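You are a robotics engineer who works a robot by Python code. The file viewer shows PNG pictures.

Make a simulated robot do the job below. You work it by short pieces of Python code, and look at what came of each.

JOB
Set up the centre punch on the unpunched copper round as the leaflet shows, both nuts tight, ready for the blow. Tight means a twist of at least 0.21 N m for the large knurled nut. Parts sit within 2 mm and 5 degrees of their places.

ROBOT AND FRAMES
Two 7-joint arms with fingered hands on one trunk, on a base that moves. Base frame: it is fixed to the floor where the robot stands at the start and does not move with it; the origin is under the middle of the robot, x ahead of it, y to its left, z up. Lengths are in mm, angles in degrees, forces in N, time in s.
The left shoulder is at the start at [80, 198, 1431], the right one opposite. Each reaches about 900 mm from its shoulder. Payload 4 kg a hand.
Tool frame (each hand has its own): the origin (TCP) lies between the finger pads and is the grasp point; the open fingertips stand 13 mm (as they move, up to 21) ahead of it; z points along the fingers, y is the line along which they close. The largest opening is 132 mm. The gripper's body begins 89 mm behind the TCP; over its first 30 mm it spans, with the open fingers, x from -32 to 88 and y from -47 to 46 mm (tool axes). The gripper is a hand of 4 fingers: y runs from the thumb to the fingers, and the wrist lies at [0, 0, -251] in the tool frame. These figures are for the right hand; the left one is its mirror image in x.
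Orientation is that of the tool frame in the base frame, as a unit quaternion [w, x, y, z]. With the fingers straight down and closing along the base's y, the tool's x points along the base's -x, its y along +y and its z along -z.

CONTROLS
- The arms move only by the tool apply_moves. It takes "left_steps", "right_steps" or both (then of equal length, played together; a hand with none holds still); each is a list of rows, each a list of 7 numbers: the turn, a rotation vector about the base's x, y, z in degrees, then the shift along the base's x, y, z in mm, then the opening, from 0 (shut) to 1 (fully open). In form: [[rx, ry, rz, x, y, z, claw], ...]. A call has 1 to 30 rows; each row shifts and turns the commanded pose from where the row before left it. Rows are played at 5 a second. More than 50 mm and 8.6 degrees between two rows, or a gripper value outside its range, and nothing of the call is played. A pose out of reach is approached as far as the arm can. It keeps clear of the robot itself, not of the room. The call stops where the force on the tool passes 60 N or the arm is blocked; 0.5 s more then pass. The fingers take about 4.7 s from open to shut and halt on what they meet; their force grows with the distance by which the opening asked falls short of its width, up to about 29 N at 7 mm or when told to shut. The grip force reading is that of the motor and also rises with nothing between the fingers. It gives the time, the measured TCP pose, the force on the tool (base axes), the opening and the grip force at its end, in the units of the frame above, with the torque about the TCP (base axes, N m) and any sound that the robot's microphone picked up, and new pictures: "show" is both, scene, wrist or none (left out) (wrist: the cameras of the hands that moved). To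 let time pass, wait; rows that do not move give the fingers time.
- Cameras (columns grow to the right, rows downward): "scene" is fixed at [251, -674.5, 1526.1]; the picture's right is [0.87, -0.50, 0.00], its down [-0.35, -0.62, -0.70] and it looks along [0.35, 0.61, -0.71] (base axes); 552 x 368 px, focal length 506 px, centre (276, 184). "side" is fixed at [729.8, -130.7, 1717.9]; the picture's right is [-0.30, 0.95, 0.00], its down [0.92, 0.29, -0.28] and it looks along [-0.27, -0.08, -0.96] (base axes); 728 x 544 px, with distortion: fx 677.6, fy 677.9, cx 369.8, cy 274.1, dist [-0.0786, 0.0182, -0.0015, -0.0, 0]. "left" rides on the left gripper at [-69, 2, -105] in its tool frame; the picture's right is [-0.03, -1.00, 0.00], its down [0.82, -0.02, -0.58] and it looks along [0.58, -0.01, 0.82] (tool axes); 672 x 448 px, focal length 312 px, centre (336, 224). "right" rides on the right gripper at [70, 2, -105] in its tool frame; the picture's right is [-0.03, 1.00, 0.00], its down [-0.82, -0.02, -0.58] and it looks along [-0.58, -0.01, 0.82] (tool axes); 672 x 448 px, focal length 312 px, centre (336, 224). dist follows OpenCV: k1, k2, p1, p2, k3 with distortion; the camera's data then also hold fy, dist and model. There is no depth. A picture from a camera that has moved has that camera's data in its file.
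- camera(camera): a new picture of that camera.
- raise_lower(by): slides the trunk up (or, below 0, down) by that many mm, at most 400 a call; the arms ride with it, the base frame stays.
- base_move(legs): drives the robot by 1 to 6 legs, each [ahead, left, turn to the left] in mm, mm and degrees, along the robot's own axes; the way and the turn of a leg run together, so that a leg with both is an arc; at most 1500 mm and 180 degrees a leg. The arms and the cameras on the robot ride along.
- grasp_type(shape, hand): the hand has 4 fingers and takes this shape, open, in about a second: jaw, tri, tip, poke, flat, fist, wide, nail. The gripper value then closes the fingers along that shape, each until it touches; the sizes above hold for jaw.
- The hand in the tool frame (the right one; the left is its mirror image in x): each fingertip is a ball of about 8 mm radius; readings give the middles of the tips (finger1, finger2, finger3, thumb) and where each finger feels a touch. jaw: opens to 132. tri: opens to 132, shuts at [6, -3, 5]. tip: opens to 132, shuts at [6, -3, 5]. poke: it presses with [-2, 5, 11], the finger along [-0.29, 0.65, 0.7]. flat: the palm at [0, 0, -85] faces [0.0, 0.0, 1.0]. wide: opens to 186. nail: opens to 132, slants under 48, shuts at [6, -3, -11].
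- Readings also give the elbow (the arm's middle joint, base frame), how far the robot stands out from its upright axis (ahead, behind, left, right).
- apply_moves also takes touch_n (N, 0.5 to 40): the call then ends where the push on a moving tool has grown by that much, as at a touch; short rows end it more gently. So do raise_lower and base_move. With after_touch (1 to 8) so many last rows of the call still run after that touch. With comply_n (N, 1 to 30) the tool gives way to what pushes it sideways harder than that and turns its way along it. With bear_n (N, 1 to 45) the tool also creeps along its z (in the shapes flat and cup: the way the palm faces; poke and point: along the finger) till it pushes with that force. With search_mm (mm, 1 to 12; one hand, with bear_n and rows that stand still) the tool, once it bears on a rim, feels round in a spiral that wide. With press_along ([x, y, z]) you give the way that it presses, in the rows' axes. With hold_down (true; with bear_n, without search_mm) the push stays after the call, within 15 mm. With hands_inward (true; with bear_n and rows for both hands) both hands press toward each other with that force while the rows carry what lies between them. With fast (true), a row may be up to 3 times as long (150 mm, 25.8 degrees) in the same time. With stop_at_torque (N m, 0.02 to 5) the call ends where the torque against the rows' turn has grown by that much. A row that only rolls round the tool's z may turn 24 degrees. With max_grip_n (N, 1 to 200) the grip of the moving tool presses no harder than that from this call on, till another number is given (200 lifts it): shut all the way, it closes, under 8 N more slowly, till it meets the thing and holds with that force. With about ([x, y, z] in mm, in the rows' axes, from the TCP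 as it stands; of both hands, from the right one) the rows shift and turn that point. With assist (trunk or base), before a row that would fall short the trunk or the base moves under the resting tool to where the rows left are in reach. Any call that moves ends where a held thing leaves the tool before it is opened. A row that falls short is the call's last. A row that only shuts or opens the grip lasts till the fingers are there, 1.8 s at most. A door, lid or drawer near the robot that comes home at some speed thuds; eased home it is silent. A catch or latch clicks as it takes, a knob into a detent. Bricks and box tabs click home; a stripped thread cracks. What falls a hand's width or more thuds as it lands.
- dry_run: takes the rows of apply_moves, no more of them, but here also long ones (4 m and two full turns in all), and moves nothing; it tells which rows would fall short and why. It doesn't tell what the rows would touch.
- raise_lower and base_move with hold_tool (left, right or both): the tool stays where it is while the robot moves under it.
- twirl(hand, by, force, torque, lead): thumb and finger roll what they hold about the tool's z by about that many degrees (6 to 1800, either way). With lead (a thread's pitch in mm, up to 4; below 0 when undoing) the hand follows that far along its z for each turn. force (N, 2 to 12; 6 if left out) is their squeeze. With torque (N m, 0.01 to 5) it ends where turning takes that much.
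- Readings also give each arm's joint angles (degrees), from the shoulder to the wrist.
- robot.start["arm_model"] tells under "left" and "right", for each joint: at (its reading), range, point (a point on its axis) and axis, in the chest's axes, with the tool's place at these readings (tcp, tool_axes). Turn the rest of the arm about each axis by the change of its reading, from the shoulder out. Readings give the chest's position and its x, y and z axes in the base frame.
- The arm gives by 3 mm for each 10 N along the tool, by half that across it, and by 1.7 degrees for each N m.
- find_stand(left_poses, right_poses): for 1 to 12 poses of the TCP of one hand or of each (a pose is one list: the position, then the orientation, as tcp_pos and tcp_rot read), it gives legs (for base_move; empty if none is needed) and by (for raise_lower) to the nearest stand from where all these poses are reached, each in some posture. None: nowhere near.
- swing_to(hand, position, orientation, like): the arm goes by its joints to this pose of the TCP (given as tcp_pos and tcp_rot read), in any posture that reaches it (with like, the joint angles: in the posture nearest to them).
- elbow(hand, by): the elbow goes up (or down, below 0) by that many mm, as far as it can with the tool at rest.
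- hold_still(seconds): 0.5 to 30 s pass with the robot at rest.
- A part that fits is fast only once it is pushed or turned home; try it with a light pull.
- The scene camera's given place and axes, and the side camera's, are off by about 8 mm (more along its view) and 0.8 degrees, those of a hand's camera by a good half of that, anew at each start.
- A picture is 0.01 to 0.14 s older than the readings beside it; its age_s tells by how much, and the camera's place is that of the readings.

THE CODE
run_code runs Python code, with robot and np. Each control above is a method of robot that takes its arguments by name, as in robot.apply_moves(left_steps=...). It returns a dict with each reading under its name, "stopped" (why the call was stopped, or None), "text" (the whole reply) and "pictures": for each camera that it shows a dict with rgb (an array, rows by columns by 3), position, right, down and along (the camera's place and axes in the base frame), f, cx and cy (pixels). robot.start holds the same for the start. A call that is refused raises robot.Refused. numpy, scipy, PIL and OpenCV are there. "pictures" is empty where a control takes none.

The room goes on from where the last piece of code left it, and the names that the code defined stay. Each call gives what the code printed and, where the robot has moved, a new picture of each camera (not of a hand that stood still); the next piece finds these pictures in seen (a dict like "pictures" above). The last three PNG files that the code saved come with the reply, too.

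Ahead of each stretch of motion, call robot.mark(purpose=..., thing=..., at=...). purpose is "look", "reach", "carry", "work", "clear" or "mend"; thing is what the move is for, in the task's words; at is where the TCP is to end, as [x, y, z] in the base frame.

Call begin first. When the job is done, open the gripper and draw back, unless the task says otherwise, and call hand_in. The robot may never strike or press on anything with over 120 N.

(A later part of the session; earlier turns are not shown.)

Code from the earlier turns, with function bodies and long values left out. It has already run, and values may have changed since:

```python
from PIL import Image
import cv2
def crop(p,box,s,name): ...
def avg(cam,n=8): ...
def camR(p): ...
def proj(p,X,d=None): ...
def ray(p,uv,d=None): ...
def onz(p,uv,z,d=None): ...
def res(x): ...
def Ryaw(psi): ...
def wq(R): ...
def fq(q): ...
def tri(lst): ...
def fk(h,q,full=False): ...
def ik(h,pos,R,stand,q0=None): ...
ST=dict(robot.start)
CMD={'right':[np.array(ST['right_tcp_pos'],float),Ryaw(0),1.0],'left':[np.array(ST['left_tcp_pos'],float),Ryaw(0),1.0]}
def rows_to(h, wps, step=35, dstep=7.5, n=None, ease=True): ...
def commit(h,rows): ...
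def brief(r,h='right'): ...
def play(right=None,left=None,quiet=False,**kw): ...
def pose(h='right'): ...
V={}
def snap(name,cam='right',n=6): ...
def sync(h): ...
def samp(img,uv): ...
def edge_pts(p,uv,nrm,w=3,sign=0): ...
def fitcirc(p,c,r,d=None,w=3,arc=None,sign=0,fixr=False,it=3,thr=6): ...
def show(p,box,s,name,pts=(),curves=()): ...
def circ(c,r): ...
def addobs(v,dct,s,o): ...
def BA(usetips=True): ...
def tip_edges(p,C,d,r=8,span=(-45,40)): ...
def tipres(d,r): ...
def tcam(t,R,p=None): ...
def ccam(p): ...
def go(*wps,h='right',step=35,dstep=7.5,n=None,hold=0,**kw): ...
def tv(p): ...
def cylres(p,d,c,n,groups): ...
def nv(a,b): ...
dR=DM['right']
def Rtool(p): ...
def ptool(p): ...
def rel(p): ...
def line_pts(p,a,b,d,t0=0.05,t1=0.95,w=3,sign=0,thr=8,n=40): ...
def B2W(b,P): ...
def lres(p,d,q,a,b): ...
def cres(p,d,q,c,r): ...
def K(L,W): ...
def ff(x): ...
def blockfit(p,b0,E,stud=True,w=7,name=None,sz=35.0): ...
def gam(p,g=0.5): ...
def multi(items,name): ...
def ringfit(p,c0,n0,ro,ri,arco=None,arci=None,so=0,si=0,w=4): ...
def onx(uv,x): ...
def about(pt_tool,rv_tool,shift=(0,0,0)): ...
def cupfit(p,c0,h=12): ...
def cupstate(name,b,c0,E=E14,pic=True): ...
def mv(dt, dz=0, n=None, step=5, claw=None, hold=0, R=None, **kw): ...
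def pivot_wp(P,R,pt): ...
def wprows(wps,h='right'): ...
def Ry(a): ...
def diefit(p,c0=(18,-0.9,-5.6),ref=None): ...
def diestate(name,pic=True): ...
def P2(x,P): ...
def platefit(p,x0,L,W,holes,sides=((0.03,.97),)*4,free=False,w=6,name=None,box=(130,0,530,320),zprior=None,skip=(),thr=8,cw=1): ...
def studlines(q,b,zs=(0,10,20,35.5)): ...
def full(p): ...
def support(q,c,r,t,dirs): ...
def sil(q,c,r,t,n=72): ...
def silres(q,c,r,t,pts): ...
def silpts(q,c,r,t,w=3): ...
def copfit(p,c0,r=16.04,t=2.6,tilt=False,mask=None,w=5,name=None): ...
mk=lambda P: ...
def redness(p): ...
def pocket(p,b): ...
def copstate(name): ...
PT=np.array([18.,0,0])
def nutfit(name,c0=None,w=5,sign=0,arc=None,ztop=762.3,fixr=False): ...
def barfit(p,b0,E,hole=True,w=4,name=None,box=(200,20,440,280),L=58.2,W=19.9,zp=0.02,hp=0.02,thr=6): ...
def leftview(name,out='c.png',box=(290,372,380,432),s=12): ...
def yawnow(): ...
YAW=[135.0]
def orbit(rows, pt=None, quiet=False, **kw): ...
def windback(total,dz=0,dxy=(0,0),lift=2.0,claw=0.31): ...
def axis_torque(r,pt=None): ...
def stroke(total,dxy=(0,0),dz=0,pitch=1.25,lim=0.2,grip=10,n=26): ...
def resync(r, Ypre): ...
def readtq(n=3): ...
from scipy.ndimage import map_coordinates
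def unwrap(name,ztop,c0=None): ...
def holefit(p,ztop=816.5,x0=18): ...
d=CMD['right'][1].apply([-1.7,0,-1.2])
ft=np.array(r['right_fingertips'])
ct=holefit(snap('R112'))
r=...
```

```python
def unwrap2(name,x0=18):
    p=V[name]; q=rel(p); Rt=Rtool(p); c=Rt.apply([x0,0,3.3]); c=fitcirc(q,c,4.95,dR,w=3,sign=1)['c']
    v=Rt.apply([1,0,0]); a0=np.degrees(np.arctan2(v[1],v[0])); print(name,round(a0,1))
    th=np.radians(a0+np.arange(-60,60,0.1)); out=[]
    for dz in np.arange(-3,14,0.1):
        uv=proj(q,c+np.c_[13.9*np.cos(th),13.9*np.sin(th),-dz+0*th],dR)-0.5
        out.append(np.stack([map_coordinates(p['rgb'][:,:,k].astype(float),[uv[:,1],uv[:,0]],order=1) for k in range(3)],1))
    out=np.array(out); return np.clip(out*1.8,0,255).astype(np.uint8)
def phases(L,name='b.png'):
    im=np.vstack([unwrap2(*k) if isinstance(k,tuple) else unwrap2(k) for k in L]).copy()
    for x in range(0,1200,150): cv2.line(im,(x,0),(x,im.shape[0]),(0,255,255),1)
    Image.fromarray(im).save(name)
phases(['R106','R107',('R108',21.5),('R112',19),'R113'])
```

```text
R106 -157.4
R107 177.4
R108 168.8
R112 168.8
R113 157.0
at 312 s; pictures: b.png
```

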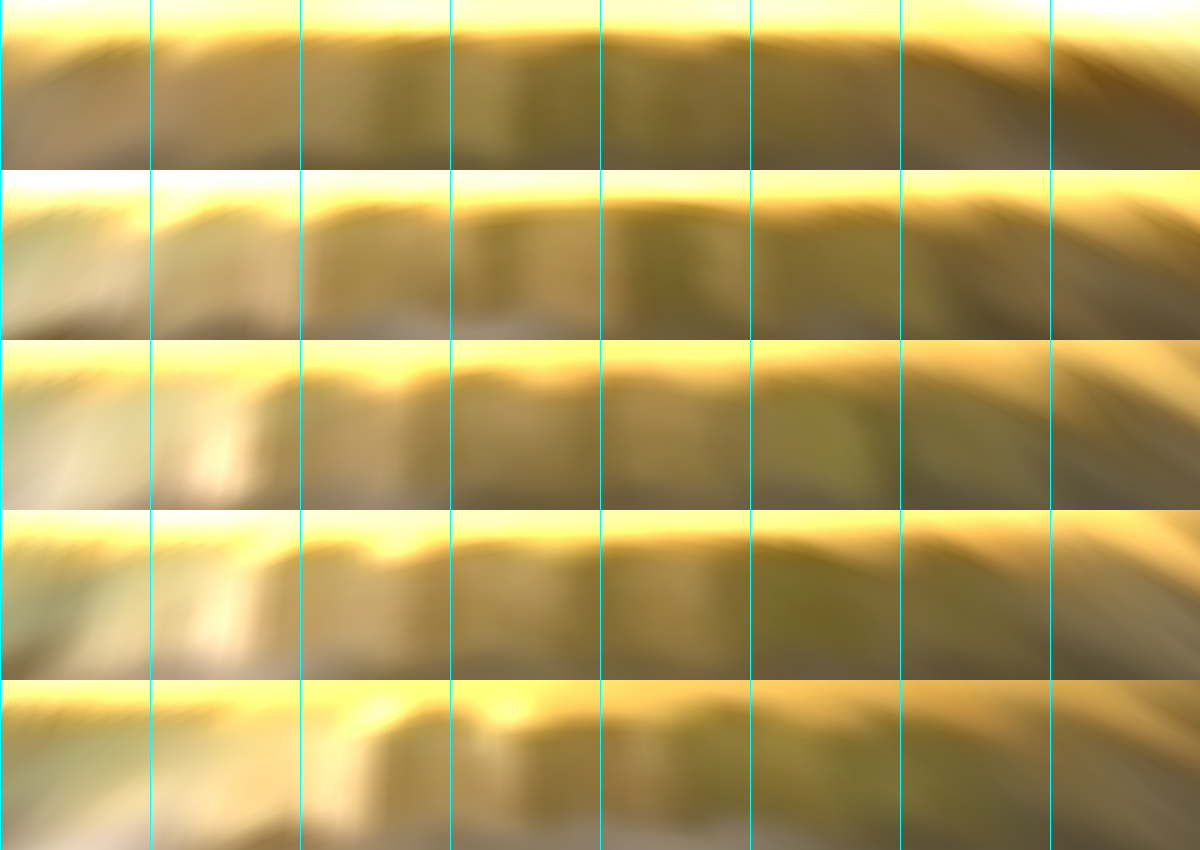

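```python
Ypre=YAW[0]; print(ST['right_torque'])
r=orbit([[0,0,-3,0,0,-0.05,0.0]]*10,stop_at_torque=0.19)
if r['stopped']: resync(r,Ypre)
print(axis_torque(r),YAW); ct=holefit(snap('R114'))
phases(['R113',('R114',ct[0])])
```

```text
[-0.02, -0.01, 0.18]
clock: 313.4
right_tcp_pos: [515.7, 52.2, 819.6]
right_tcp_rot: [-0.002, 0.297, 0.955, 0.001]
right_ft_force: [-1.1, 0.8, -0.2]
right_torque: [0.0, 0.04, 0.3]
right_gripper_width: 16.3
right_grasp_force: 29.0
right_shape: jaw
right_fingertips: [[18.1, 17.9, 4.3], [-18.0, 3.6, 3.6], [-17.8, -5.9, 3.9], [16.7, -17.5, 3.6]]
right_touch: [[18.4, 14.3, 3.5], -, -, [16.8, -13.8, 4.0]]
right_joint angles: [-29.6, 7.6, 76.7, 13.2, 41.4, -120.4, 15.3]
right joints allow a turn about the tool's z of: [160.0, -220.0]
chest position: [2.8, 0.7, 1214.8]
stops so far: 1
stopped in row 5 (right hand): the torque grew by the amount asked; the commanded pose is now the measured one
STOPPED: stopped in row 5 (right hand): the torque grew by the amount asked; the commanded pose is now the measured one
0.3006308957604706 [np.float64(-34.550749295821035)]
hole [17.75 -0.25  3.41] 5.117885080510686 0.07784897841654459
R113 157.0
R114 145.4
at 313 s; pictures: scene, right, side, a.png, b.png
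```

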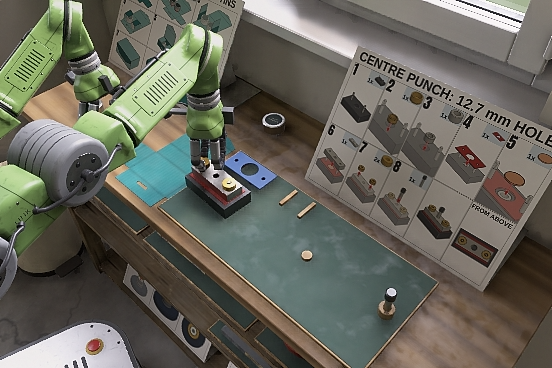

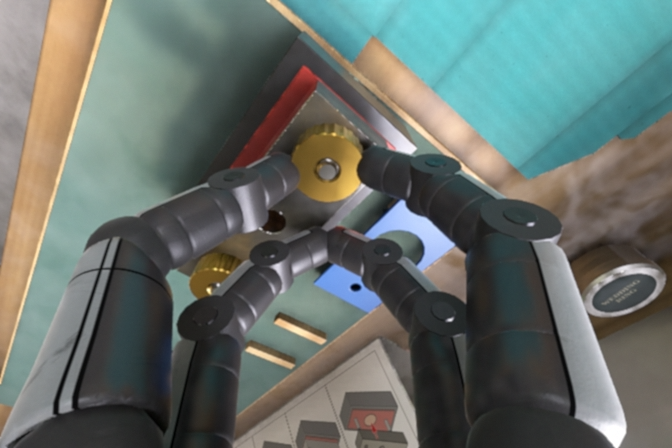

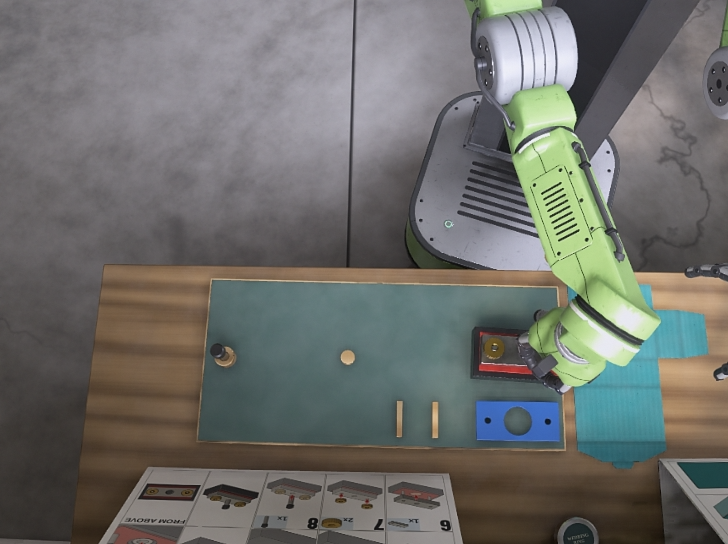

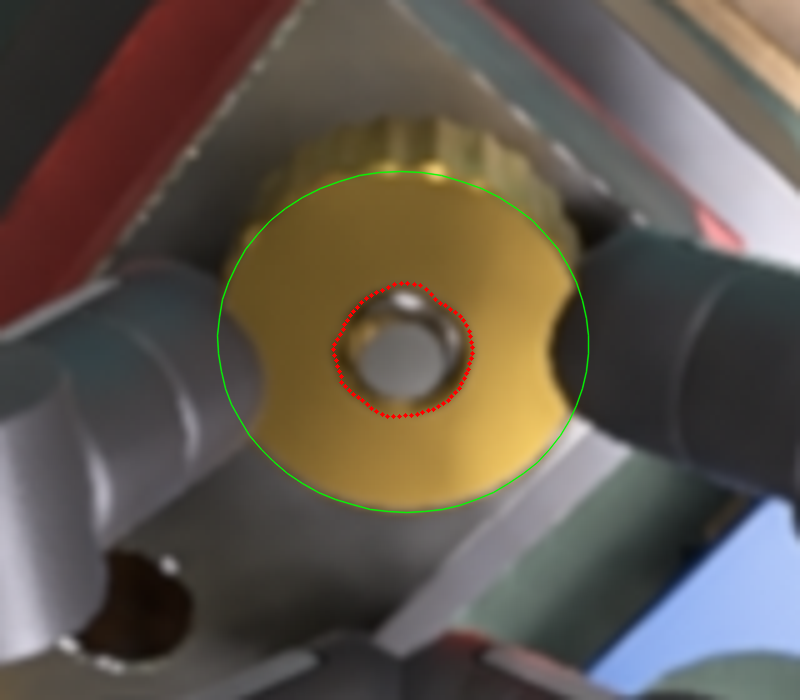

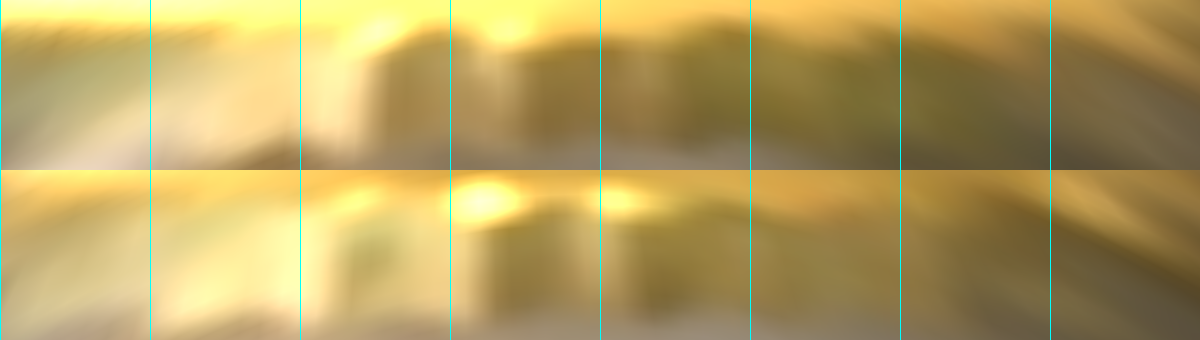

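```python
ps=snap('S115','scene'); 
a=Image.fromarray(ps['rgb']).crop((365,280,415,328)).resize((700,672),Image.BICUBIC)
b=Image.fromarray(ps['rgb']).crop((335,165,505,275)).resize((1038,672),Image.BICUBIC)
Image.fromarray(np.hstack([np.array(a),np.array(b)])).save('a.png')
PU=np.array([637.5,-376.4,815.4]); L=[]
for k,p in V.items():
    if p.get('cam')=='right' and 'st' in p:
        try: q=full(p)
        except Exception: continue
        dd=(PU-[0,0,30]-q['position'])@np.array(q['along']); uv=proj(q,[PU,PU-[0,0,65]],dR)
        if dd>0 and (uv>0).all() and (uv[:,0]<672).all() and (uv[:,1]<448).all(): L.append((round(np.linalg.norm(PU-q['position'])),k,np.round(uv).tolist()))
print(sorted(L)[:14])
```

```text
[(134, 'R3', [[65.0, 31.0], [165.0, 19.0]]), (142, 'R57', [[160.0, 393.0], [218.0, 267.0]]), (154, 'R56', [[192.0, 331.0], [233.0, 238.0]]), (218, 'R2', [[189.0, 16.0], [225.0, 13.0]]), (296, 'R1', [[229.0, 256.0], [246.0, 216.0]])]
at 313 s; pictures: a.png
```

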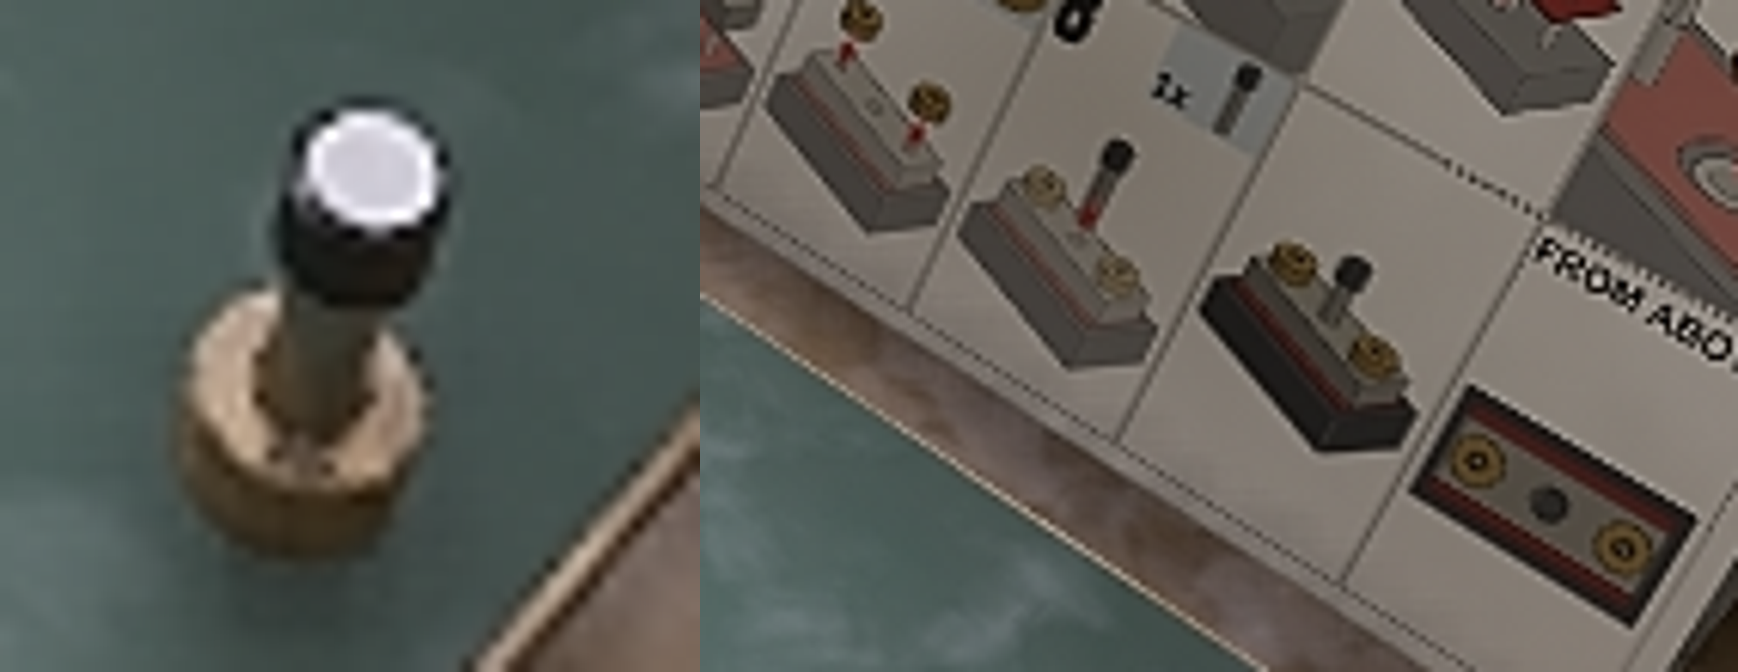

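```python
for k,box,s,nm in [('R1',(205,190,280,280),9,'a.png'),('R3',(20,0,220,90),6,'b.png'),('R56',(140,190,290,380),5,'c.png')]:
    p=V[k]; q=full(p)
    show(gam(p,.8),box,s,nm,curves=[proj(q,circ(PU-[0,0,h],r_),dR) for h,r_ in [(0,8),(15,9.5),(45,14),(65,14)]])
```

```text
at 313 s; pictures: a.png, b.png, c.png
```

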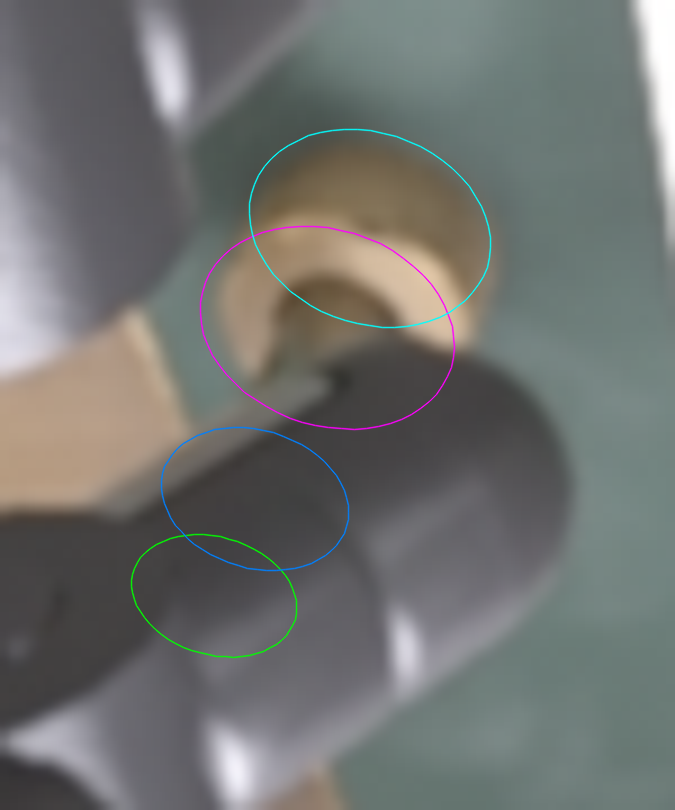

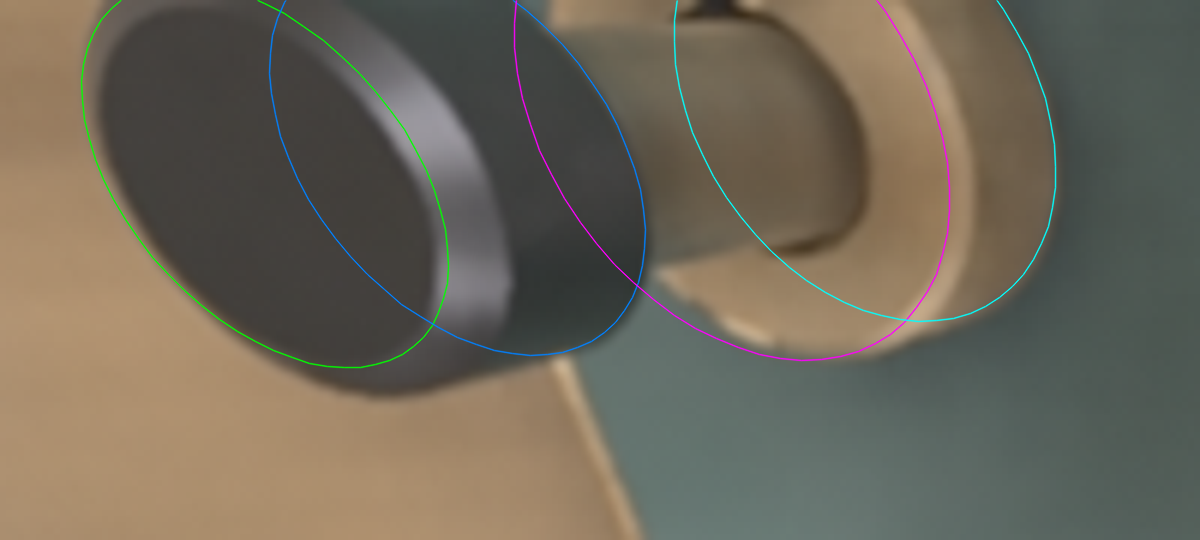

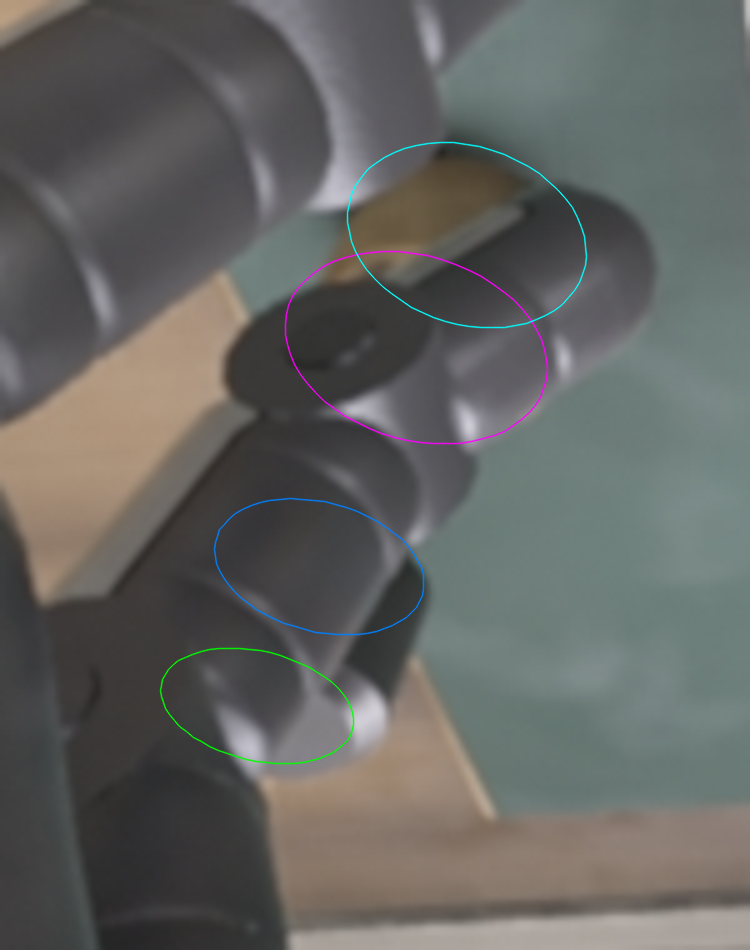

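```python
p=V['R114']; CMD['right'][0]=ptool(p).copy(); CMD['right'][1]=Rtool(p)
p0=CMD['right'][0].copy()
robot.mark(purpose='clear',thing='second knurled nut',at=[float(p0[0]),float(p0[1]),844.])
r=play(right=[[0,0,0,0,0,1.0,0.28],[0,0,0,0,0,8,0.28],[0,0,0,0,0,15,0.28]],quiet=True)
RP=Ryaw(-30)
wf=pivot_wp([637.5,-376.4,840.],RP,PT)
robot.mark(purpose='reach',thing='centre punch',at=[float(wf[0][0]),float(wf[0][1]),813.])
p0=CMD['right'][0].copy()
wps=[(p0+0.15*(wf[0]-p0)+[0,0,10],None,None),(p0+0.85*(wf[0]-p0)+[0,0,12],RP,0.26),wf]
rows=rows_to('right',wps,36,8.0); d=robot.dry_run(right_steps=rows); print(len(rows),d['text'])
if d['text'].startswith('every'): r=play(right=rows)
p=snap('R116'); q=full(p)
show(gam(p,.8),(240,60,420,240),5,'a.png',curves=[proj(q,circ(PU-[0,0,h],r_),dR) for h,r_ in [(0,7.5),(15,9.5),(49,14),(65,14)]])
```

```text
14 every row is in reach
right fingertips at the last pose, as now bent (base frame): [[652.0, -352.0, 835.0], [682.0, -372.0, 835.0], [656.0, -415.0, 835.0], [624.0, -399.0, 836.0]]
clock: 318.6
right_tcp_pos: [653.0, -386.1, 839.4]
right_tcp_rot: [0.002, 0.265, 0.964, 0.004]
right_ft_force: [1.2, -0.6, -0.6]
right_torque: [0.01, -0.03, 0.05]
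right_gripper_width: 34.7
right_grasp_force: 0.1
right_shape: jaw
right_fingertips: [[17.7, 24.8, 7.0], [-18.3, 25.7, 5.3], [-17.8, -25.2, 5.4], [18.4, -26.0, 5.4]]
right_joint angles: [18.3, 46.7, 34.0, 12.9, 38.1, -114.3, -39.9]
right joints allow a turn about the tool's z of: [210.0, -140.0]
chest position: [3.4, -1.4, 1216.2]
stops so far: 1
at 319 s; pictures: scene, right, side, a.png
```

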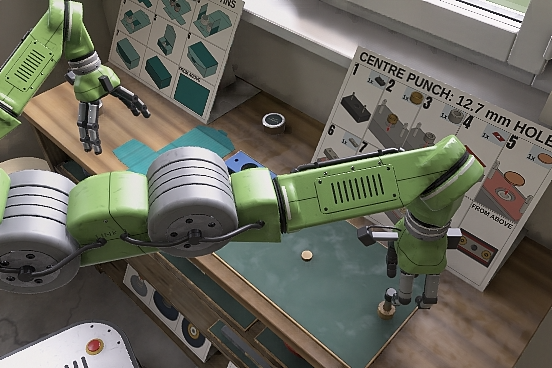

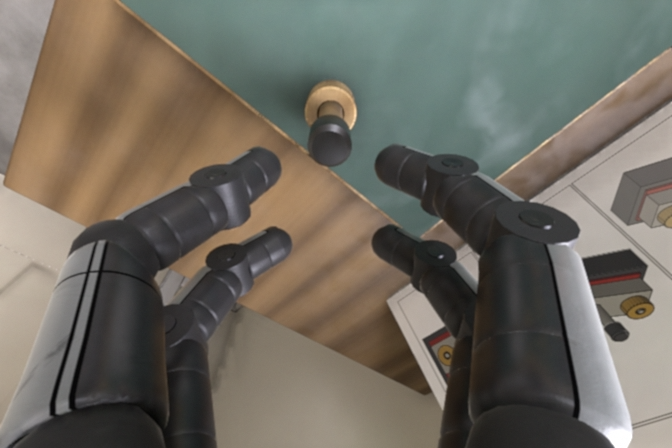

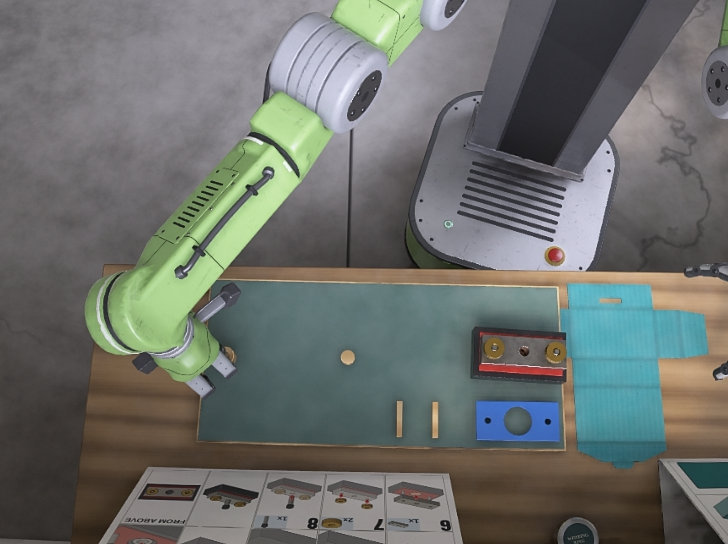

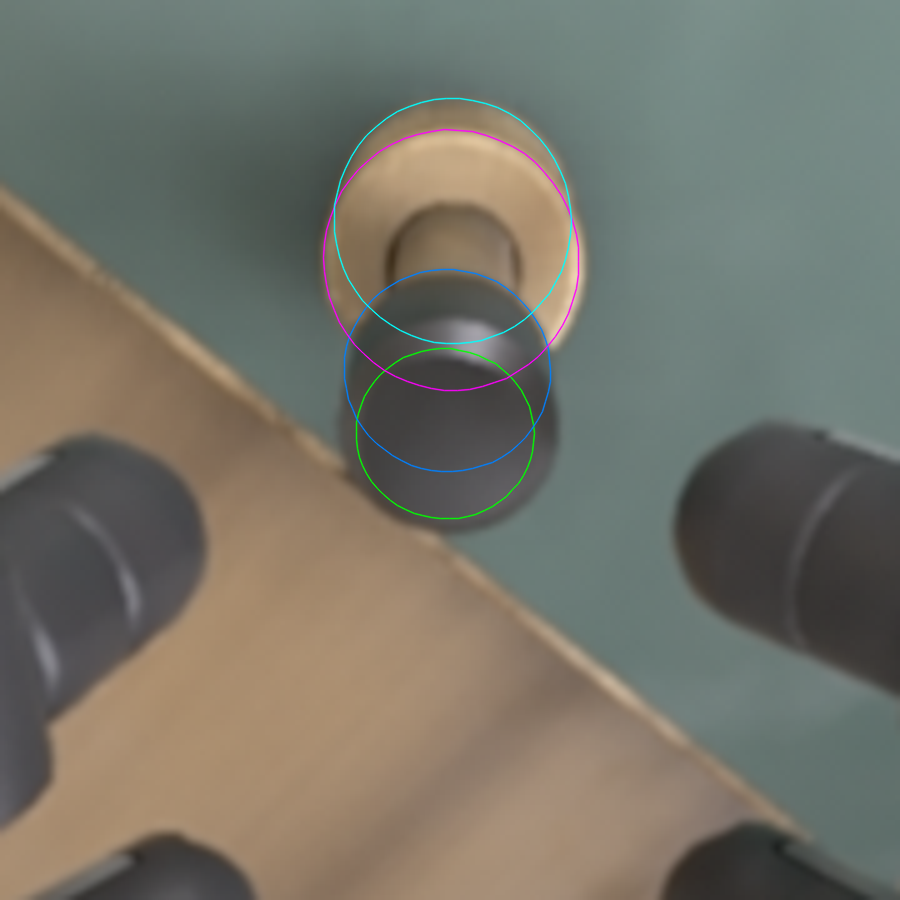

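```python
def headfit(p,c0,name='a.png'):
    q=rel(p); Rt=Rtool(p); v=Rt.apply([1,0,0]); a0=np.degrees(np.arctan2(v[1],v[0]))
    f1=fitcirc(q,c0-[0,0,2],9.5,dR,w=4,sign=1,fixr=True,arc=[(a0+95,a0+265)])
    f2=fitcirc(q,c0-[0,0,15],9.5,dR,w=4,sign=1,fixr=True,arc=[(a0-80,a0+80)])
    print('head top',Rt.inv().apply(f1['c']),f1['rms'],'head bottom',Rt.inv().apply(f2['c']),f2['rms'],'tcp',ptool(p))
    u=f1['uv']; show(gam(p,.8),(int(u[0]-80),int(u[1]-100),int(u[0]+80),int(u[1]+50)),5.5,name,pts=[f1['pts'],f2['pts']]); return f1['c'],f2['c']
c1,c2=headfit(p,PU-ptool(p))
m=0.5*(c1+c2); d=m-RP.apply([17.8,-0.2,5.3]); print(d)
r=go((CMD['right'][0]+d,None,0.22),n=5)
p=snap('R117'); c1,c2=headfit(p,RP.apply([17.8,-0.2,0])+[0,0,815.4-ptool(p)[2]])
```

```text
head top [18.53  0.15 25.12] 0.04181849200277554 head bottom [18.63 -0.01 38.12] 0.04203483755390103 tcp [ 653.79 -386.12  838.55]
[ -0.25   1.02 -26.35]
clock: 320.1
right_tcp_pos: [652.1, -383.5, 812.3]
right_tcp_rot: [0.001, 0.264, 0.965, 0.004]
right_ft_force: [-0.2, 0.6, -0.3]
right_torque: [0.01, -0.01, -0.02]
right_gripper_width: 28.4
right_grasp_force: 0.1
right_shape: jaw
right_fingertips: [[17.6, 21.5, 4.9], [-18.3, 23.0, 5.5], [-17.8, -22.6, 4.6], [17.3, -22.6, 6.2]]
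right_joint angles: [18.2, 46.5, 30.4, 14.0, 36.1, -110.4, -41.8]
right joints allow a turn about the tool's z of: [210.0, -130.0]
chest position: [3.4, -1.3, 1216.2]
stops so far: 1
head top [16.72 -0.64 -1.17] 0.028730255730577525 head bottom [16.83 -0.81 11.83] 0.05920249135815858 tcp [ 653.15 -383.37  812.23]
at 320 s; pictures: scene, right, side, a.png
```

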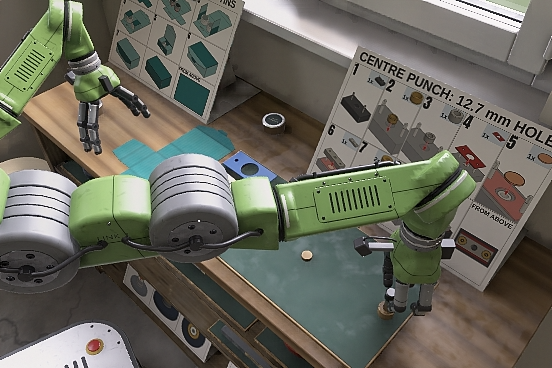

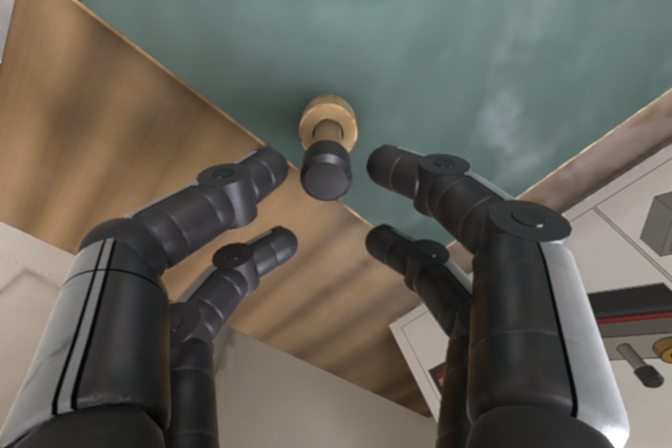

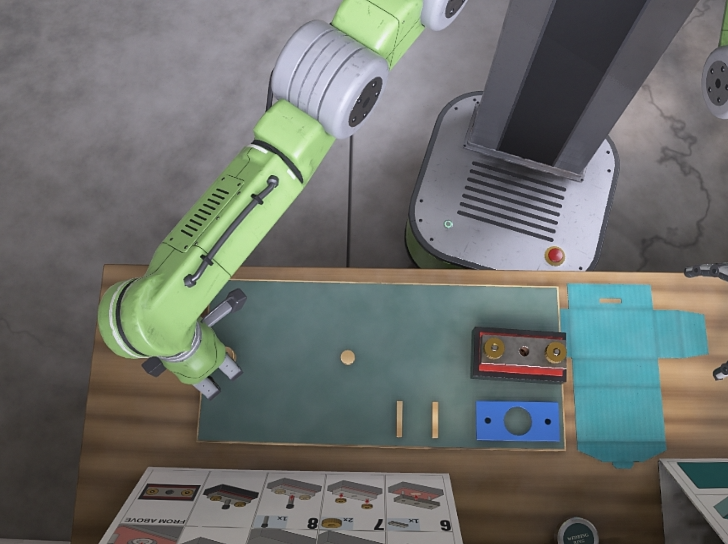

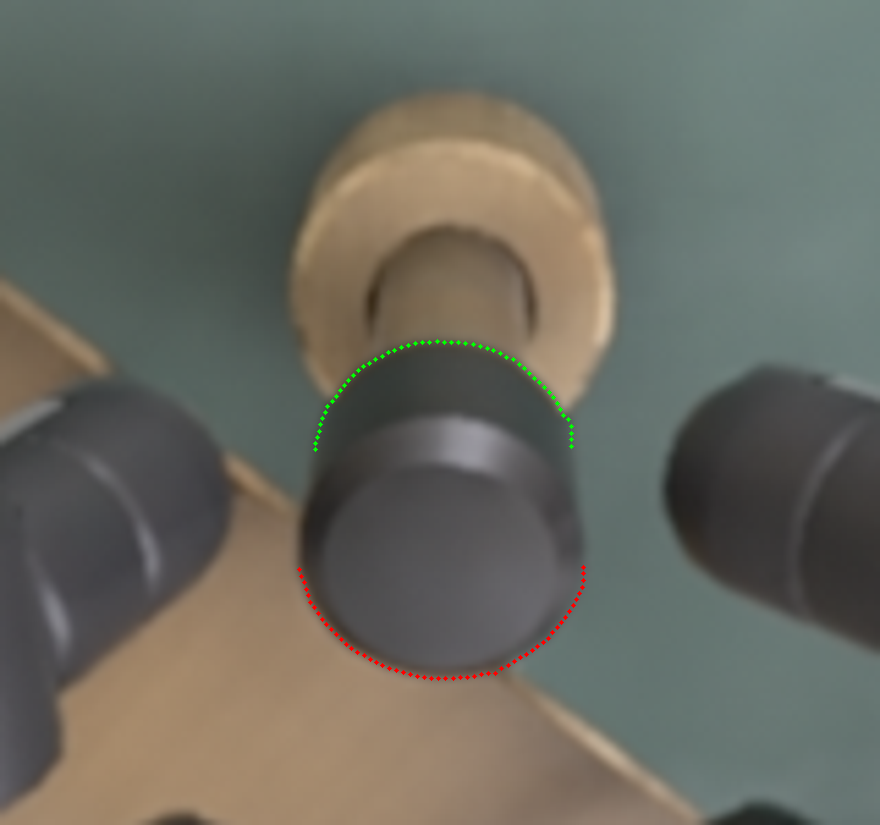

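```python
d,r=mv([-0.9,-0.3],0,n=1,claw=0.19,quiet=True)
p=snap('R118'); c1,c2=headfit(p,RP.apply([17.8,-0.2,0])+[0,0,815.4-ptool(p)[2]])
ct=Rtool(p).inv().apply(0.5*(c1+c2))
if abs(ct[0]-17.8)<0.8:
    r=play(right=[[0,0,0,0,0,0,0.04]]*2,max_grip_n=10)
    p=snap('R119'); c1,c2=headfit(p,RP.apply([17.8,-0.2,0])+[0,0,815.4-ptool(p)[2]],'b.png')
```

```text
head top [17.35  0.02 -0.9 ] 0.020964736351386293 head bottom [17.54 -0.16 12.09] 0.05518316285566538 tcp [ 653.47 -384.79  812.49]
clock: 322.8
right_tcp_pos: [652.9, -384.6, 812.7]
right_tcp_rot: [0.002, 0.264, 0.965, 0.004]
right_ft_force: [0.1, 0.5, 0.3]
right_mean force: [0.07, 0.22, 0.03]
right_torque: [-0.05, -0.03, 0.0]
right_gripper_width: 10.7
right_grasp_force: 9.7
right_shape: jaw
right_fingertips: [[18.1, 16.3, 4.4], [-18.3, 5.9, 0.8], [-18.3, -5.7, 1.7], [18.4, -14.4, 4.9]]
right_touch: [[18.6, 9.8, 5.5], -, -, [18.0, -9.2, 5.8]]
right_joint angles: [18.2, 46.7, 30.2, 14.0, 36.1, -110.3, -41.9]
right joints allow a turn about the tool's z of: [210.0, -130.0]
chest position: [3.6, -1.4, 1216.2]
stops so far: 1
head top [16.54  0.83 -0.2 ] 0.03461943368169873 head bottom [17.07  0.57 12.79] 0.03966682199940319 tcp [ 653.49 -384.23  813.23]
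at 323 s; pictures: scene, right, side, a.png, b.png
```

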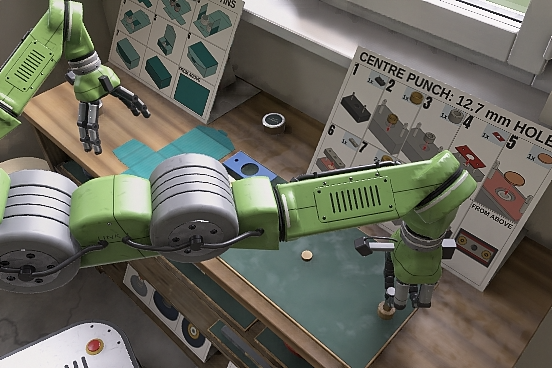

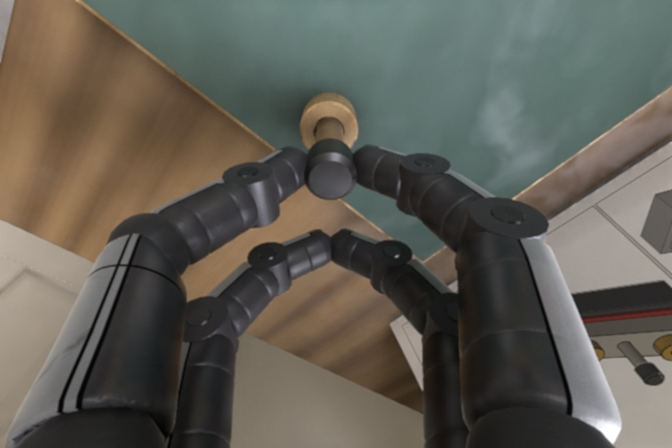

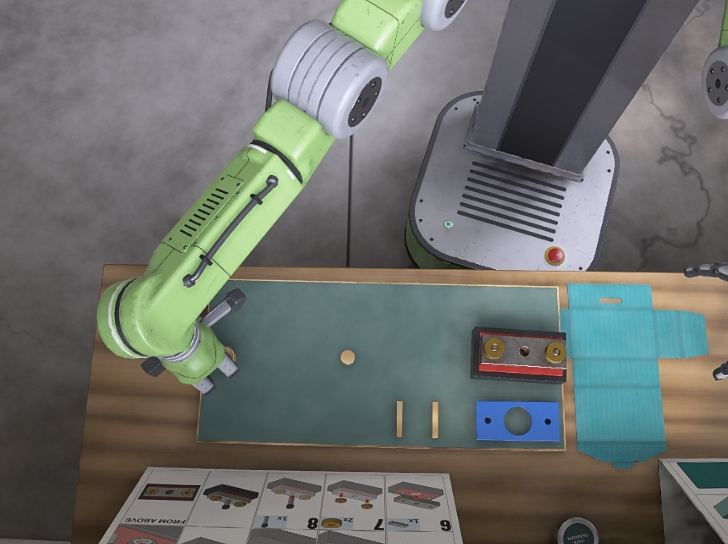

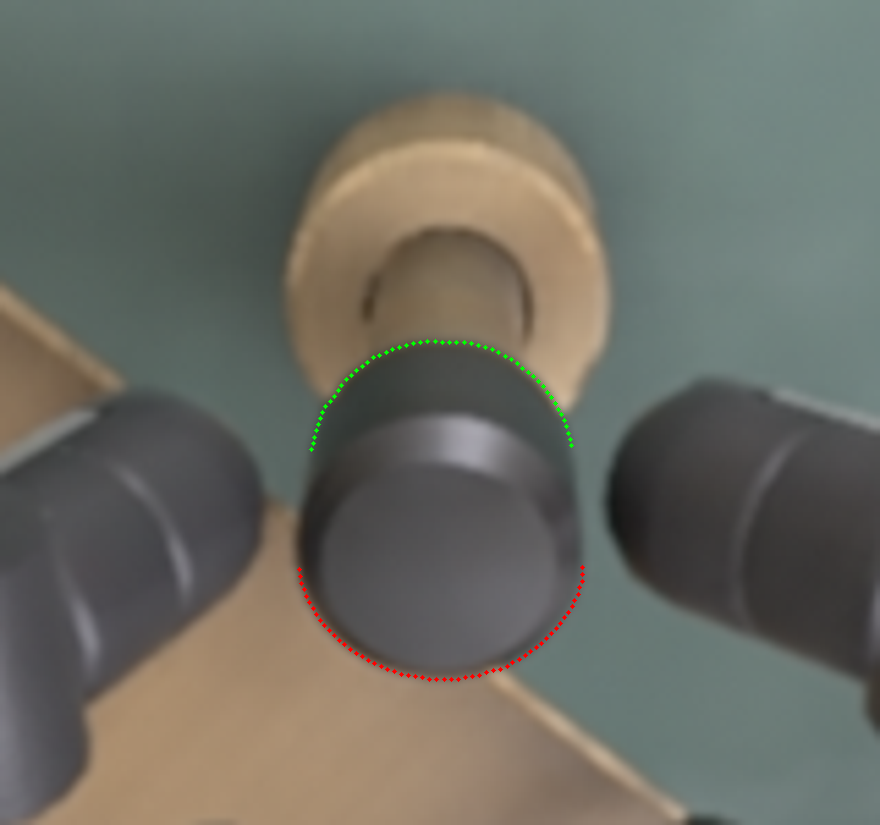

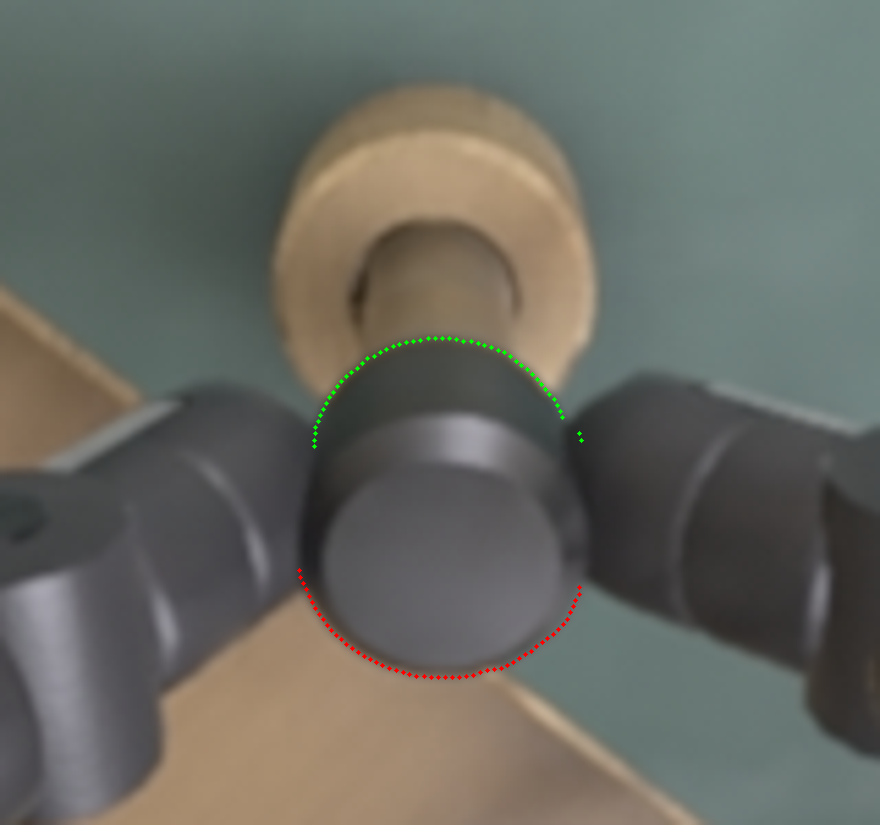

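```python
robot.mark(purpose='carry',thing='centre punch',at=[526.,12.,848.])
r=play(right=[[0,0,0,0,0,z,0.04] for z in (3,6,8,10,14,14,8)])
p=snap('R120'); Rt=Rtool(p); c1,c2=headfit(p,Rt.apply([16.7,0.8,-2.6]))
```

```text
clock: 324.6
right_tcp_pos: [654.3, -385.0, 876.2]
right_tcp_rot: [0.002, 0.264, 0.965, 0.004]
right_ft_force: [0.2, 0.1, -1.2]
right_torque: [-0.02, -0.03, -0.03]
right_gripper_width: 10.7
right_grasp_force: 10.0
right_shape: jaw
right_fingertips: [[18.1, 16.3, 4.4], [-18.3, 5.9, 0.8], [-18.3, -5.7, 1.7], [18.4, -14.4, 4.9]]
right_touch: [[19.7, 8.6, 5.4], -, -, [17.7, -8.9, 6.2]]
right_joint angles: [18.2, 47.3, 39.6, 10.1, 40.8, -119.2, -37.1]
right joints allow a turn about the tool's z of: [210.0, -140.0]
chest position: [3.5, -1.3, 1216.2]
stops so far: 1
head top [16.82  0.82 -0.6 ] 0.03725046150877098 head bottom [17.25  0.68 12.4 ] 0.04315783862944489 tcp [ 654.86 -384.45  876.26]
at 325 s; pictures: scene, right, side, a.png
```

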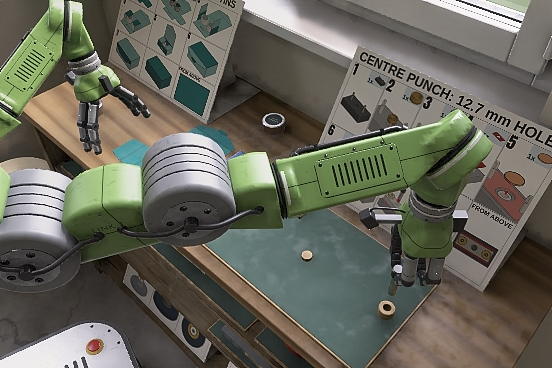

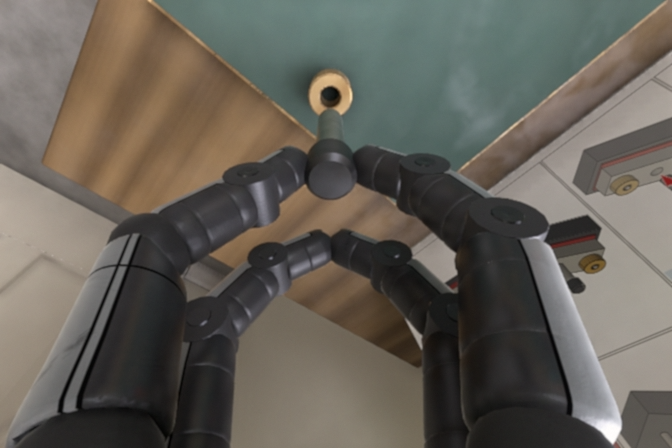

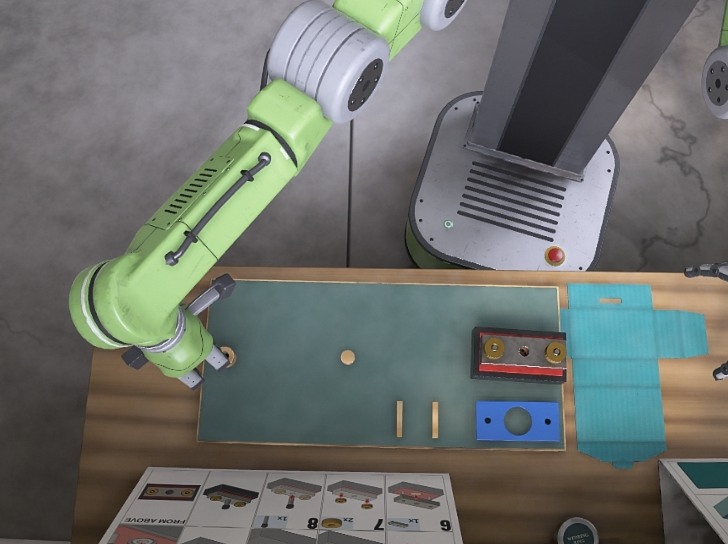

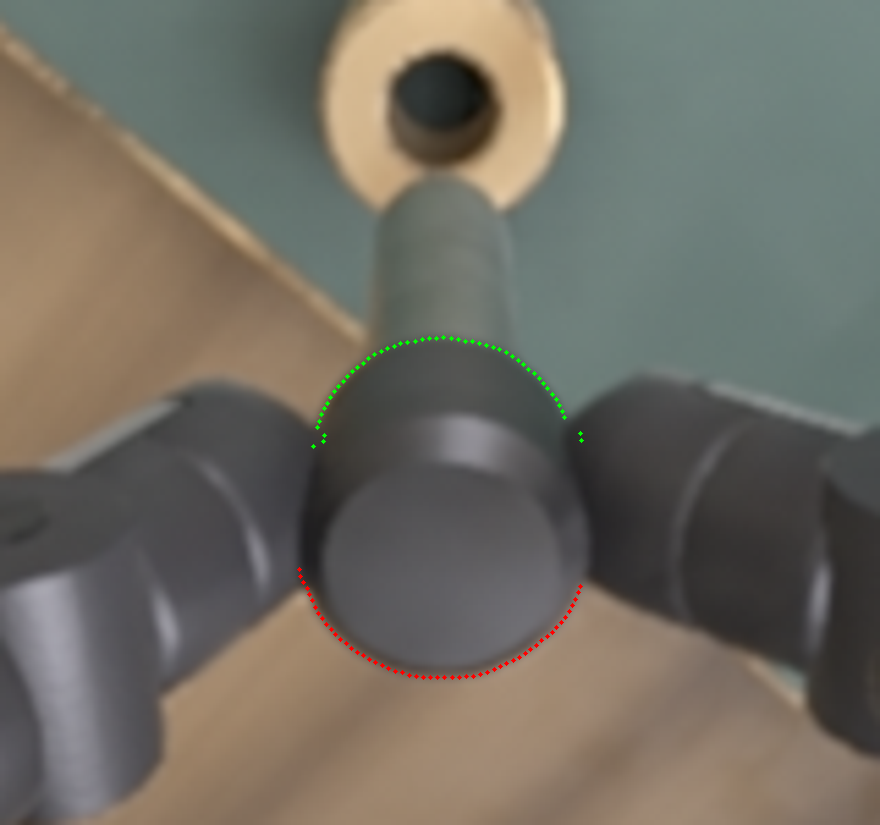

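```python
def tipfit(p,t0,w=4,arc=55,sign=0):
    q=rel(p); Rt=Rtool(p); v=Rt.apply([1,0,0]); a0=np.degrees(np.arctan2(v[1],v[0]))
    f=fitcirc(q,Rt.apply(t0),6.35,dR,w=w,fixr=True,sign=sign,arc=[(a0-arc,a0+arc)]); f['t']=Rt.inv().apply(f['c']); print('tip',f['t'],round(f['rms'],3)); return f
ft_=tipfit(p,[18,0.3,62.4],sign=1); TP=ft_['t']
HC=np.array([511.0,21.2,805.7])
wf=pivot_wp(HC+[0,0,6],RP,TP); p0=CMD['right'][0].copy()
top=wf[0]+[0,0,22]
wps=[(p0+0.15*(top-p0)+[0,0,12],None,None),(p0+0.96*(top-p0)+[0,0,2],None,None),(wf[0]+[0,0,12],None,None),wf]
rows=rows_to('right',wps[:3],34,8.0)+[[0,0,0,0,0,-8,0.04],[0,0,0,0,0,-4,0.04]]; d=robot.dry_run(right_steps=rows); print(len(rows),d['text'])
if d['text'].startswith('every') and abs(TP[0]-18)<2.5:
    r=play(right=rows)
    p=snap('R121'); show(gam(p,.8),(270,60,390,200),7,'a.png'); leftview('L121'); print(ptool(p),CMD['right'][0])
```

```text
tip [17.57 -0.35 62.39] 0.056
16 every row is in reach
right fingertips at the last pose, as now bent (base frame): [[519.0, 37.0, 870.0], [545.0, 10.0, 873.0], [539.0, 0.0, 873.0], [504.0, 11.0, 869.0]]
clock: 328.9
right_tcp_pos: [527.8, 15.0, 875.1]
right_tcp_rot: [0.002, 0.264, 0.964, 0.002]
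right_ft_force: [-0.4, 1.2, -1.2]
right_torque: [-0.02, -0.02, -0.01]
right_gripper_width: 10.7
right_grasp_force: 10.2
right_shape: jaw
right_fingertips: [[18.1, 16.3, 4.4], [-18.3, 5.9, 0.8], [-18.3, -5.7, 1.7], [18.4, -14.4, 4.9]]
right_touch: [[19.1, 10.1, 5.2], -, -, [18.1, -8.9, 5.2]]
right_joint angles: [-25.3, 7.9, 89.9, 2.6, 43.5, -124.3, 9.4]
right joints allow a turn about the tool's z of: [160.0, -210.0]
chest position: [1.9, 0.9, 1215.8]
stops so far: 1
[527.69  13.99 875.02] [526.39  12.72 874.09]
at 329 s; pictures: scene, right, side, a.png, c.png
```

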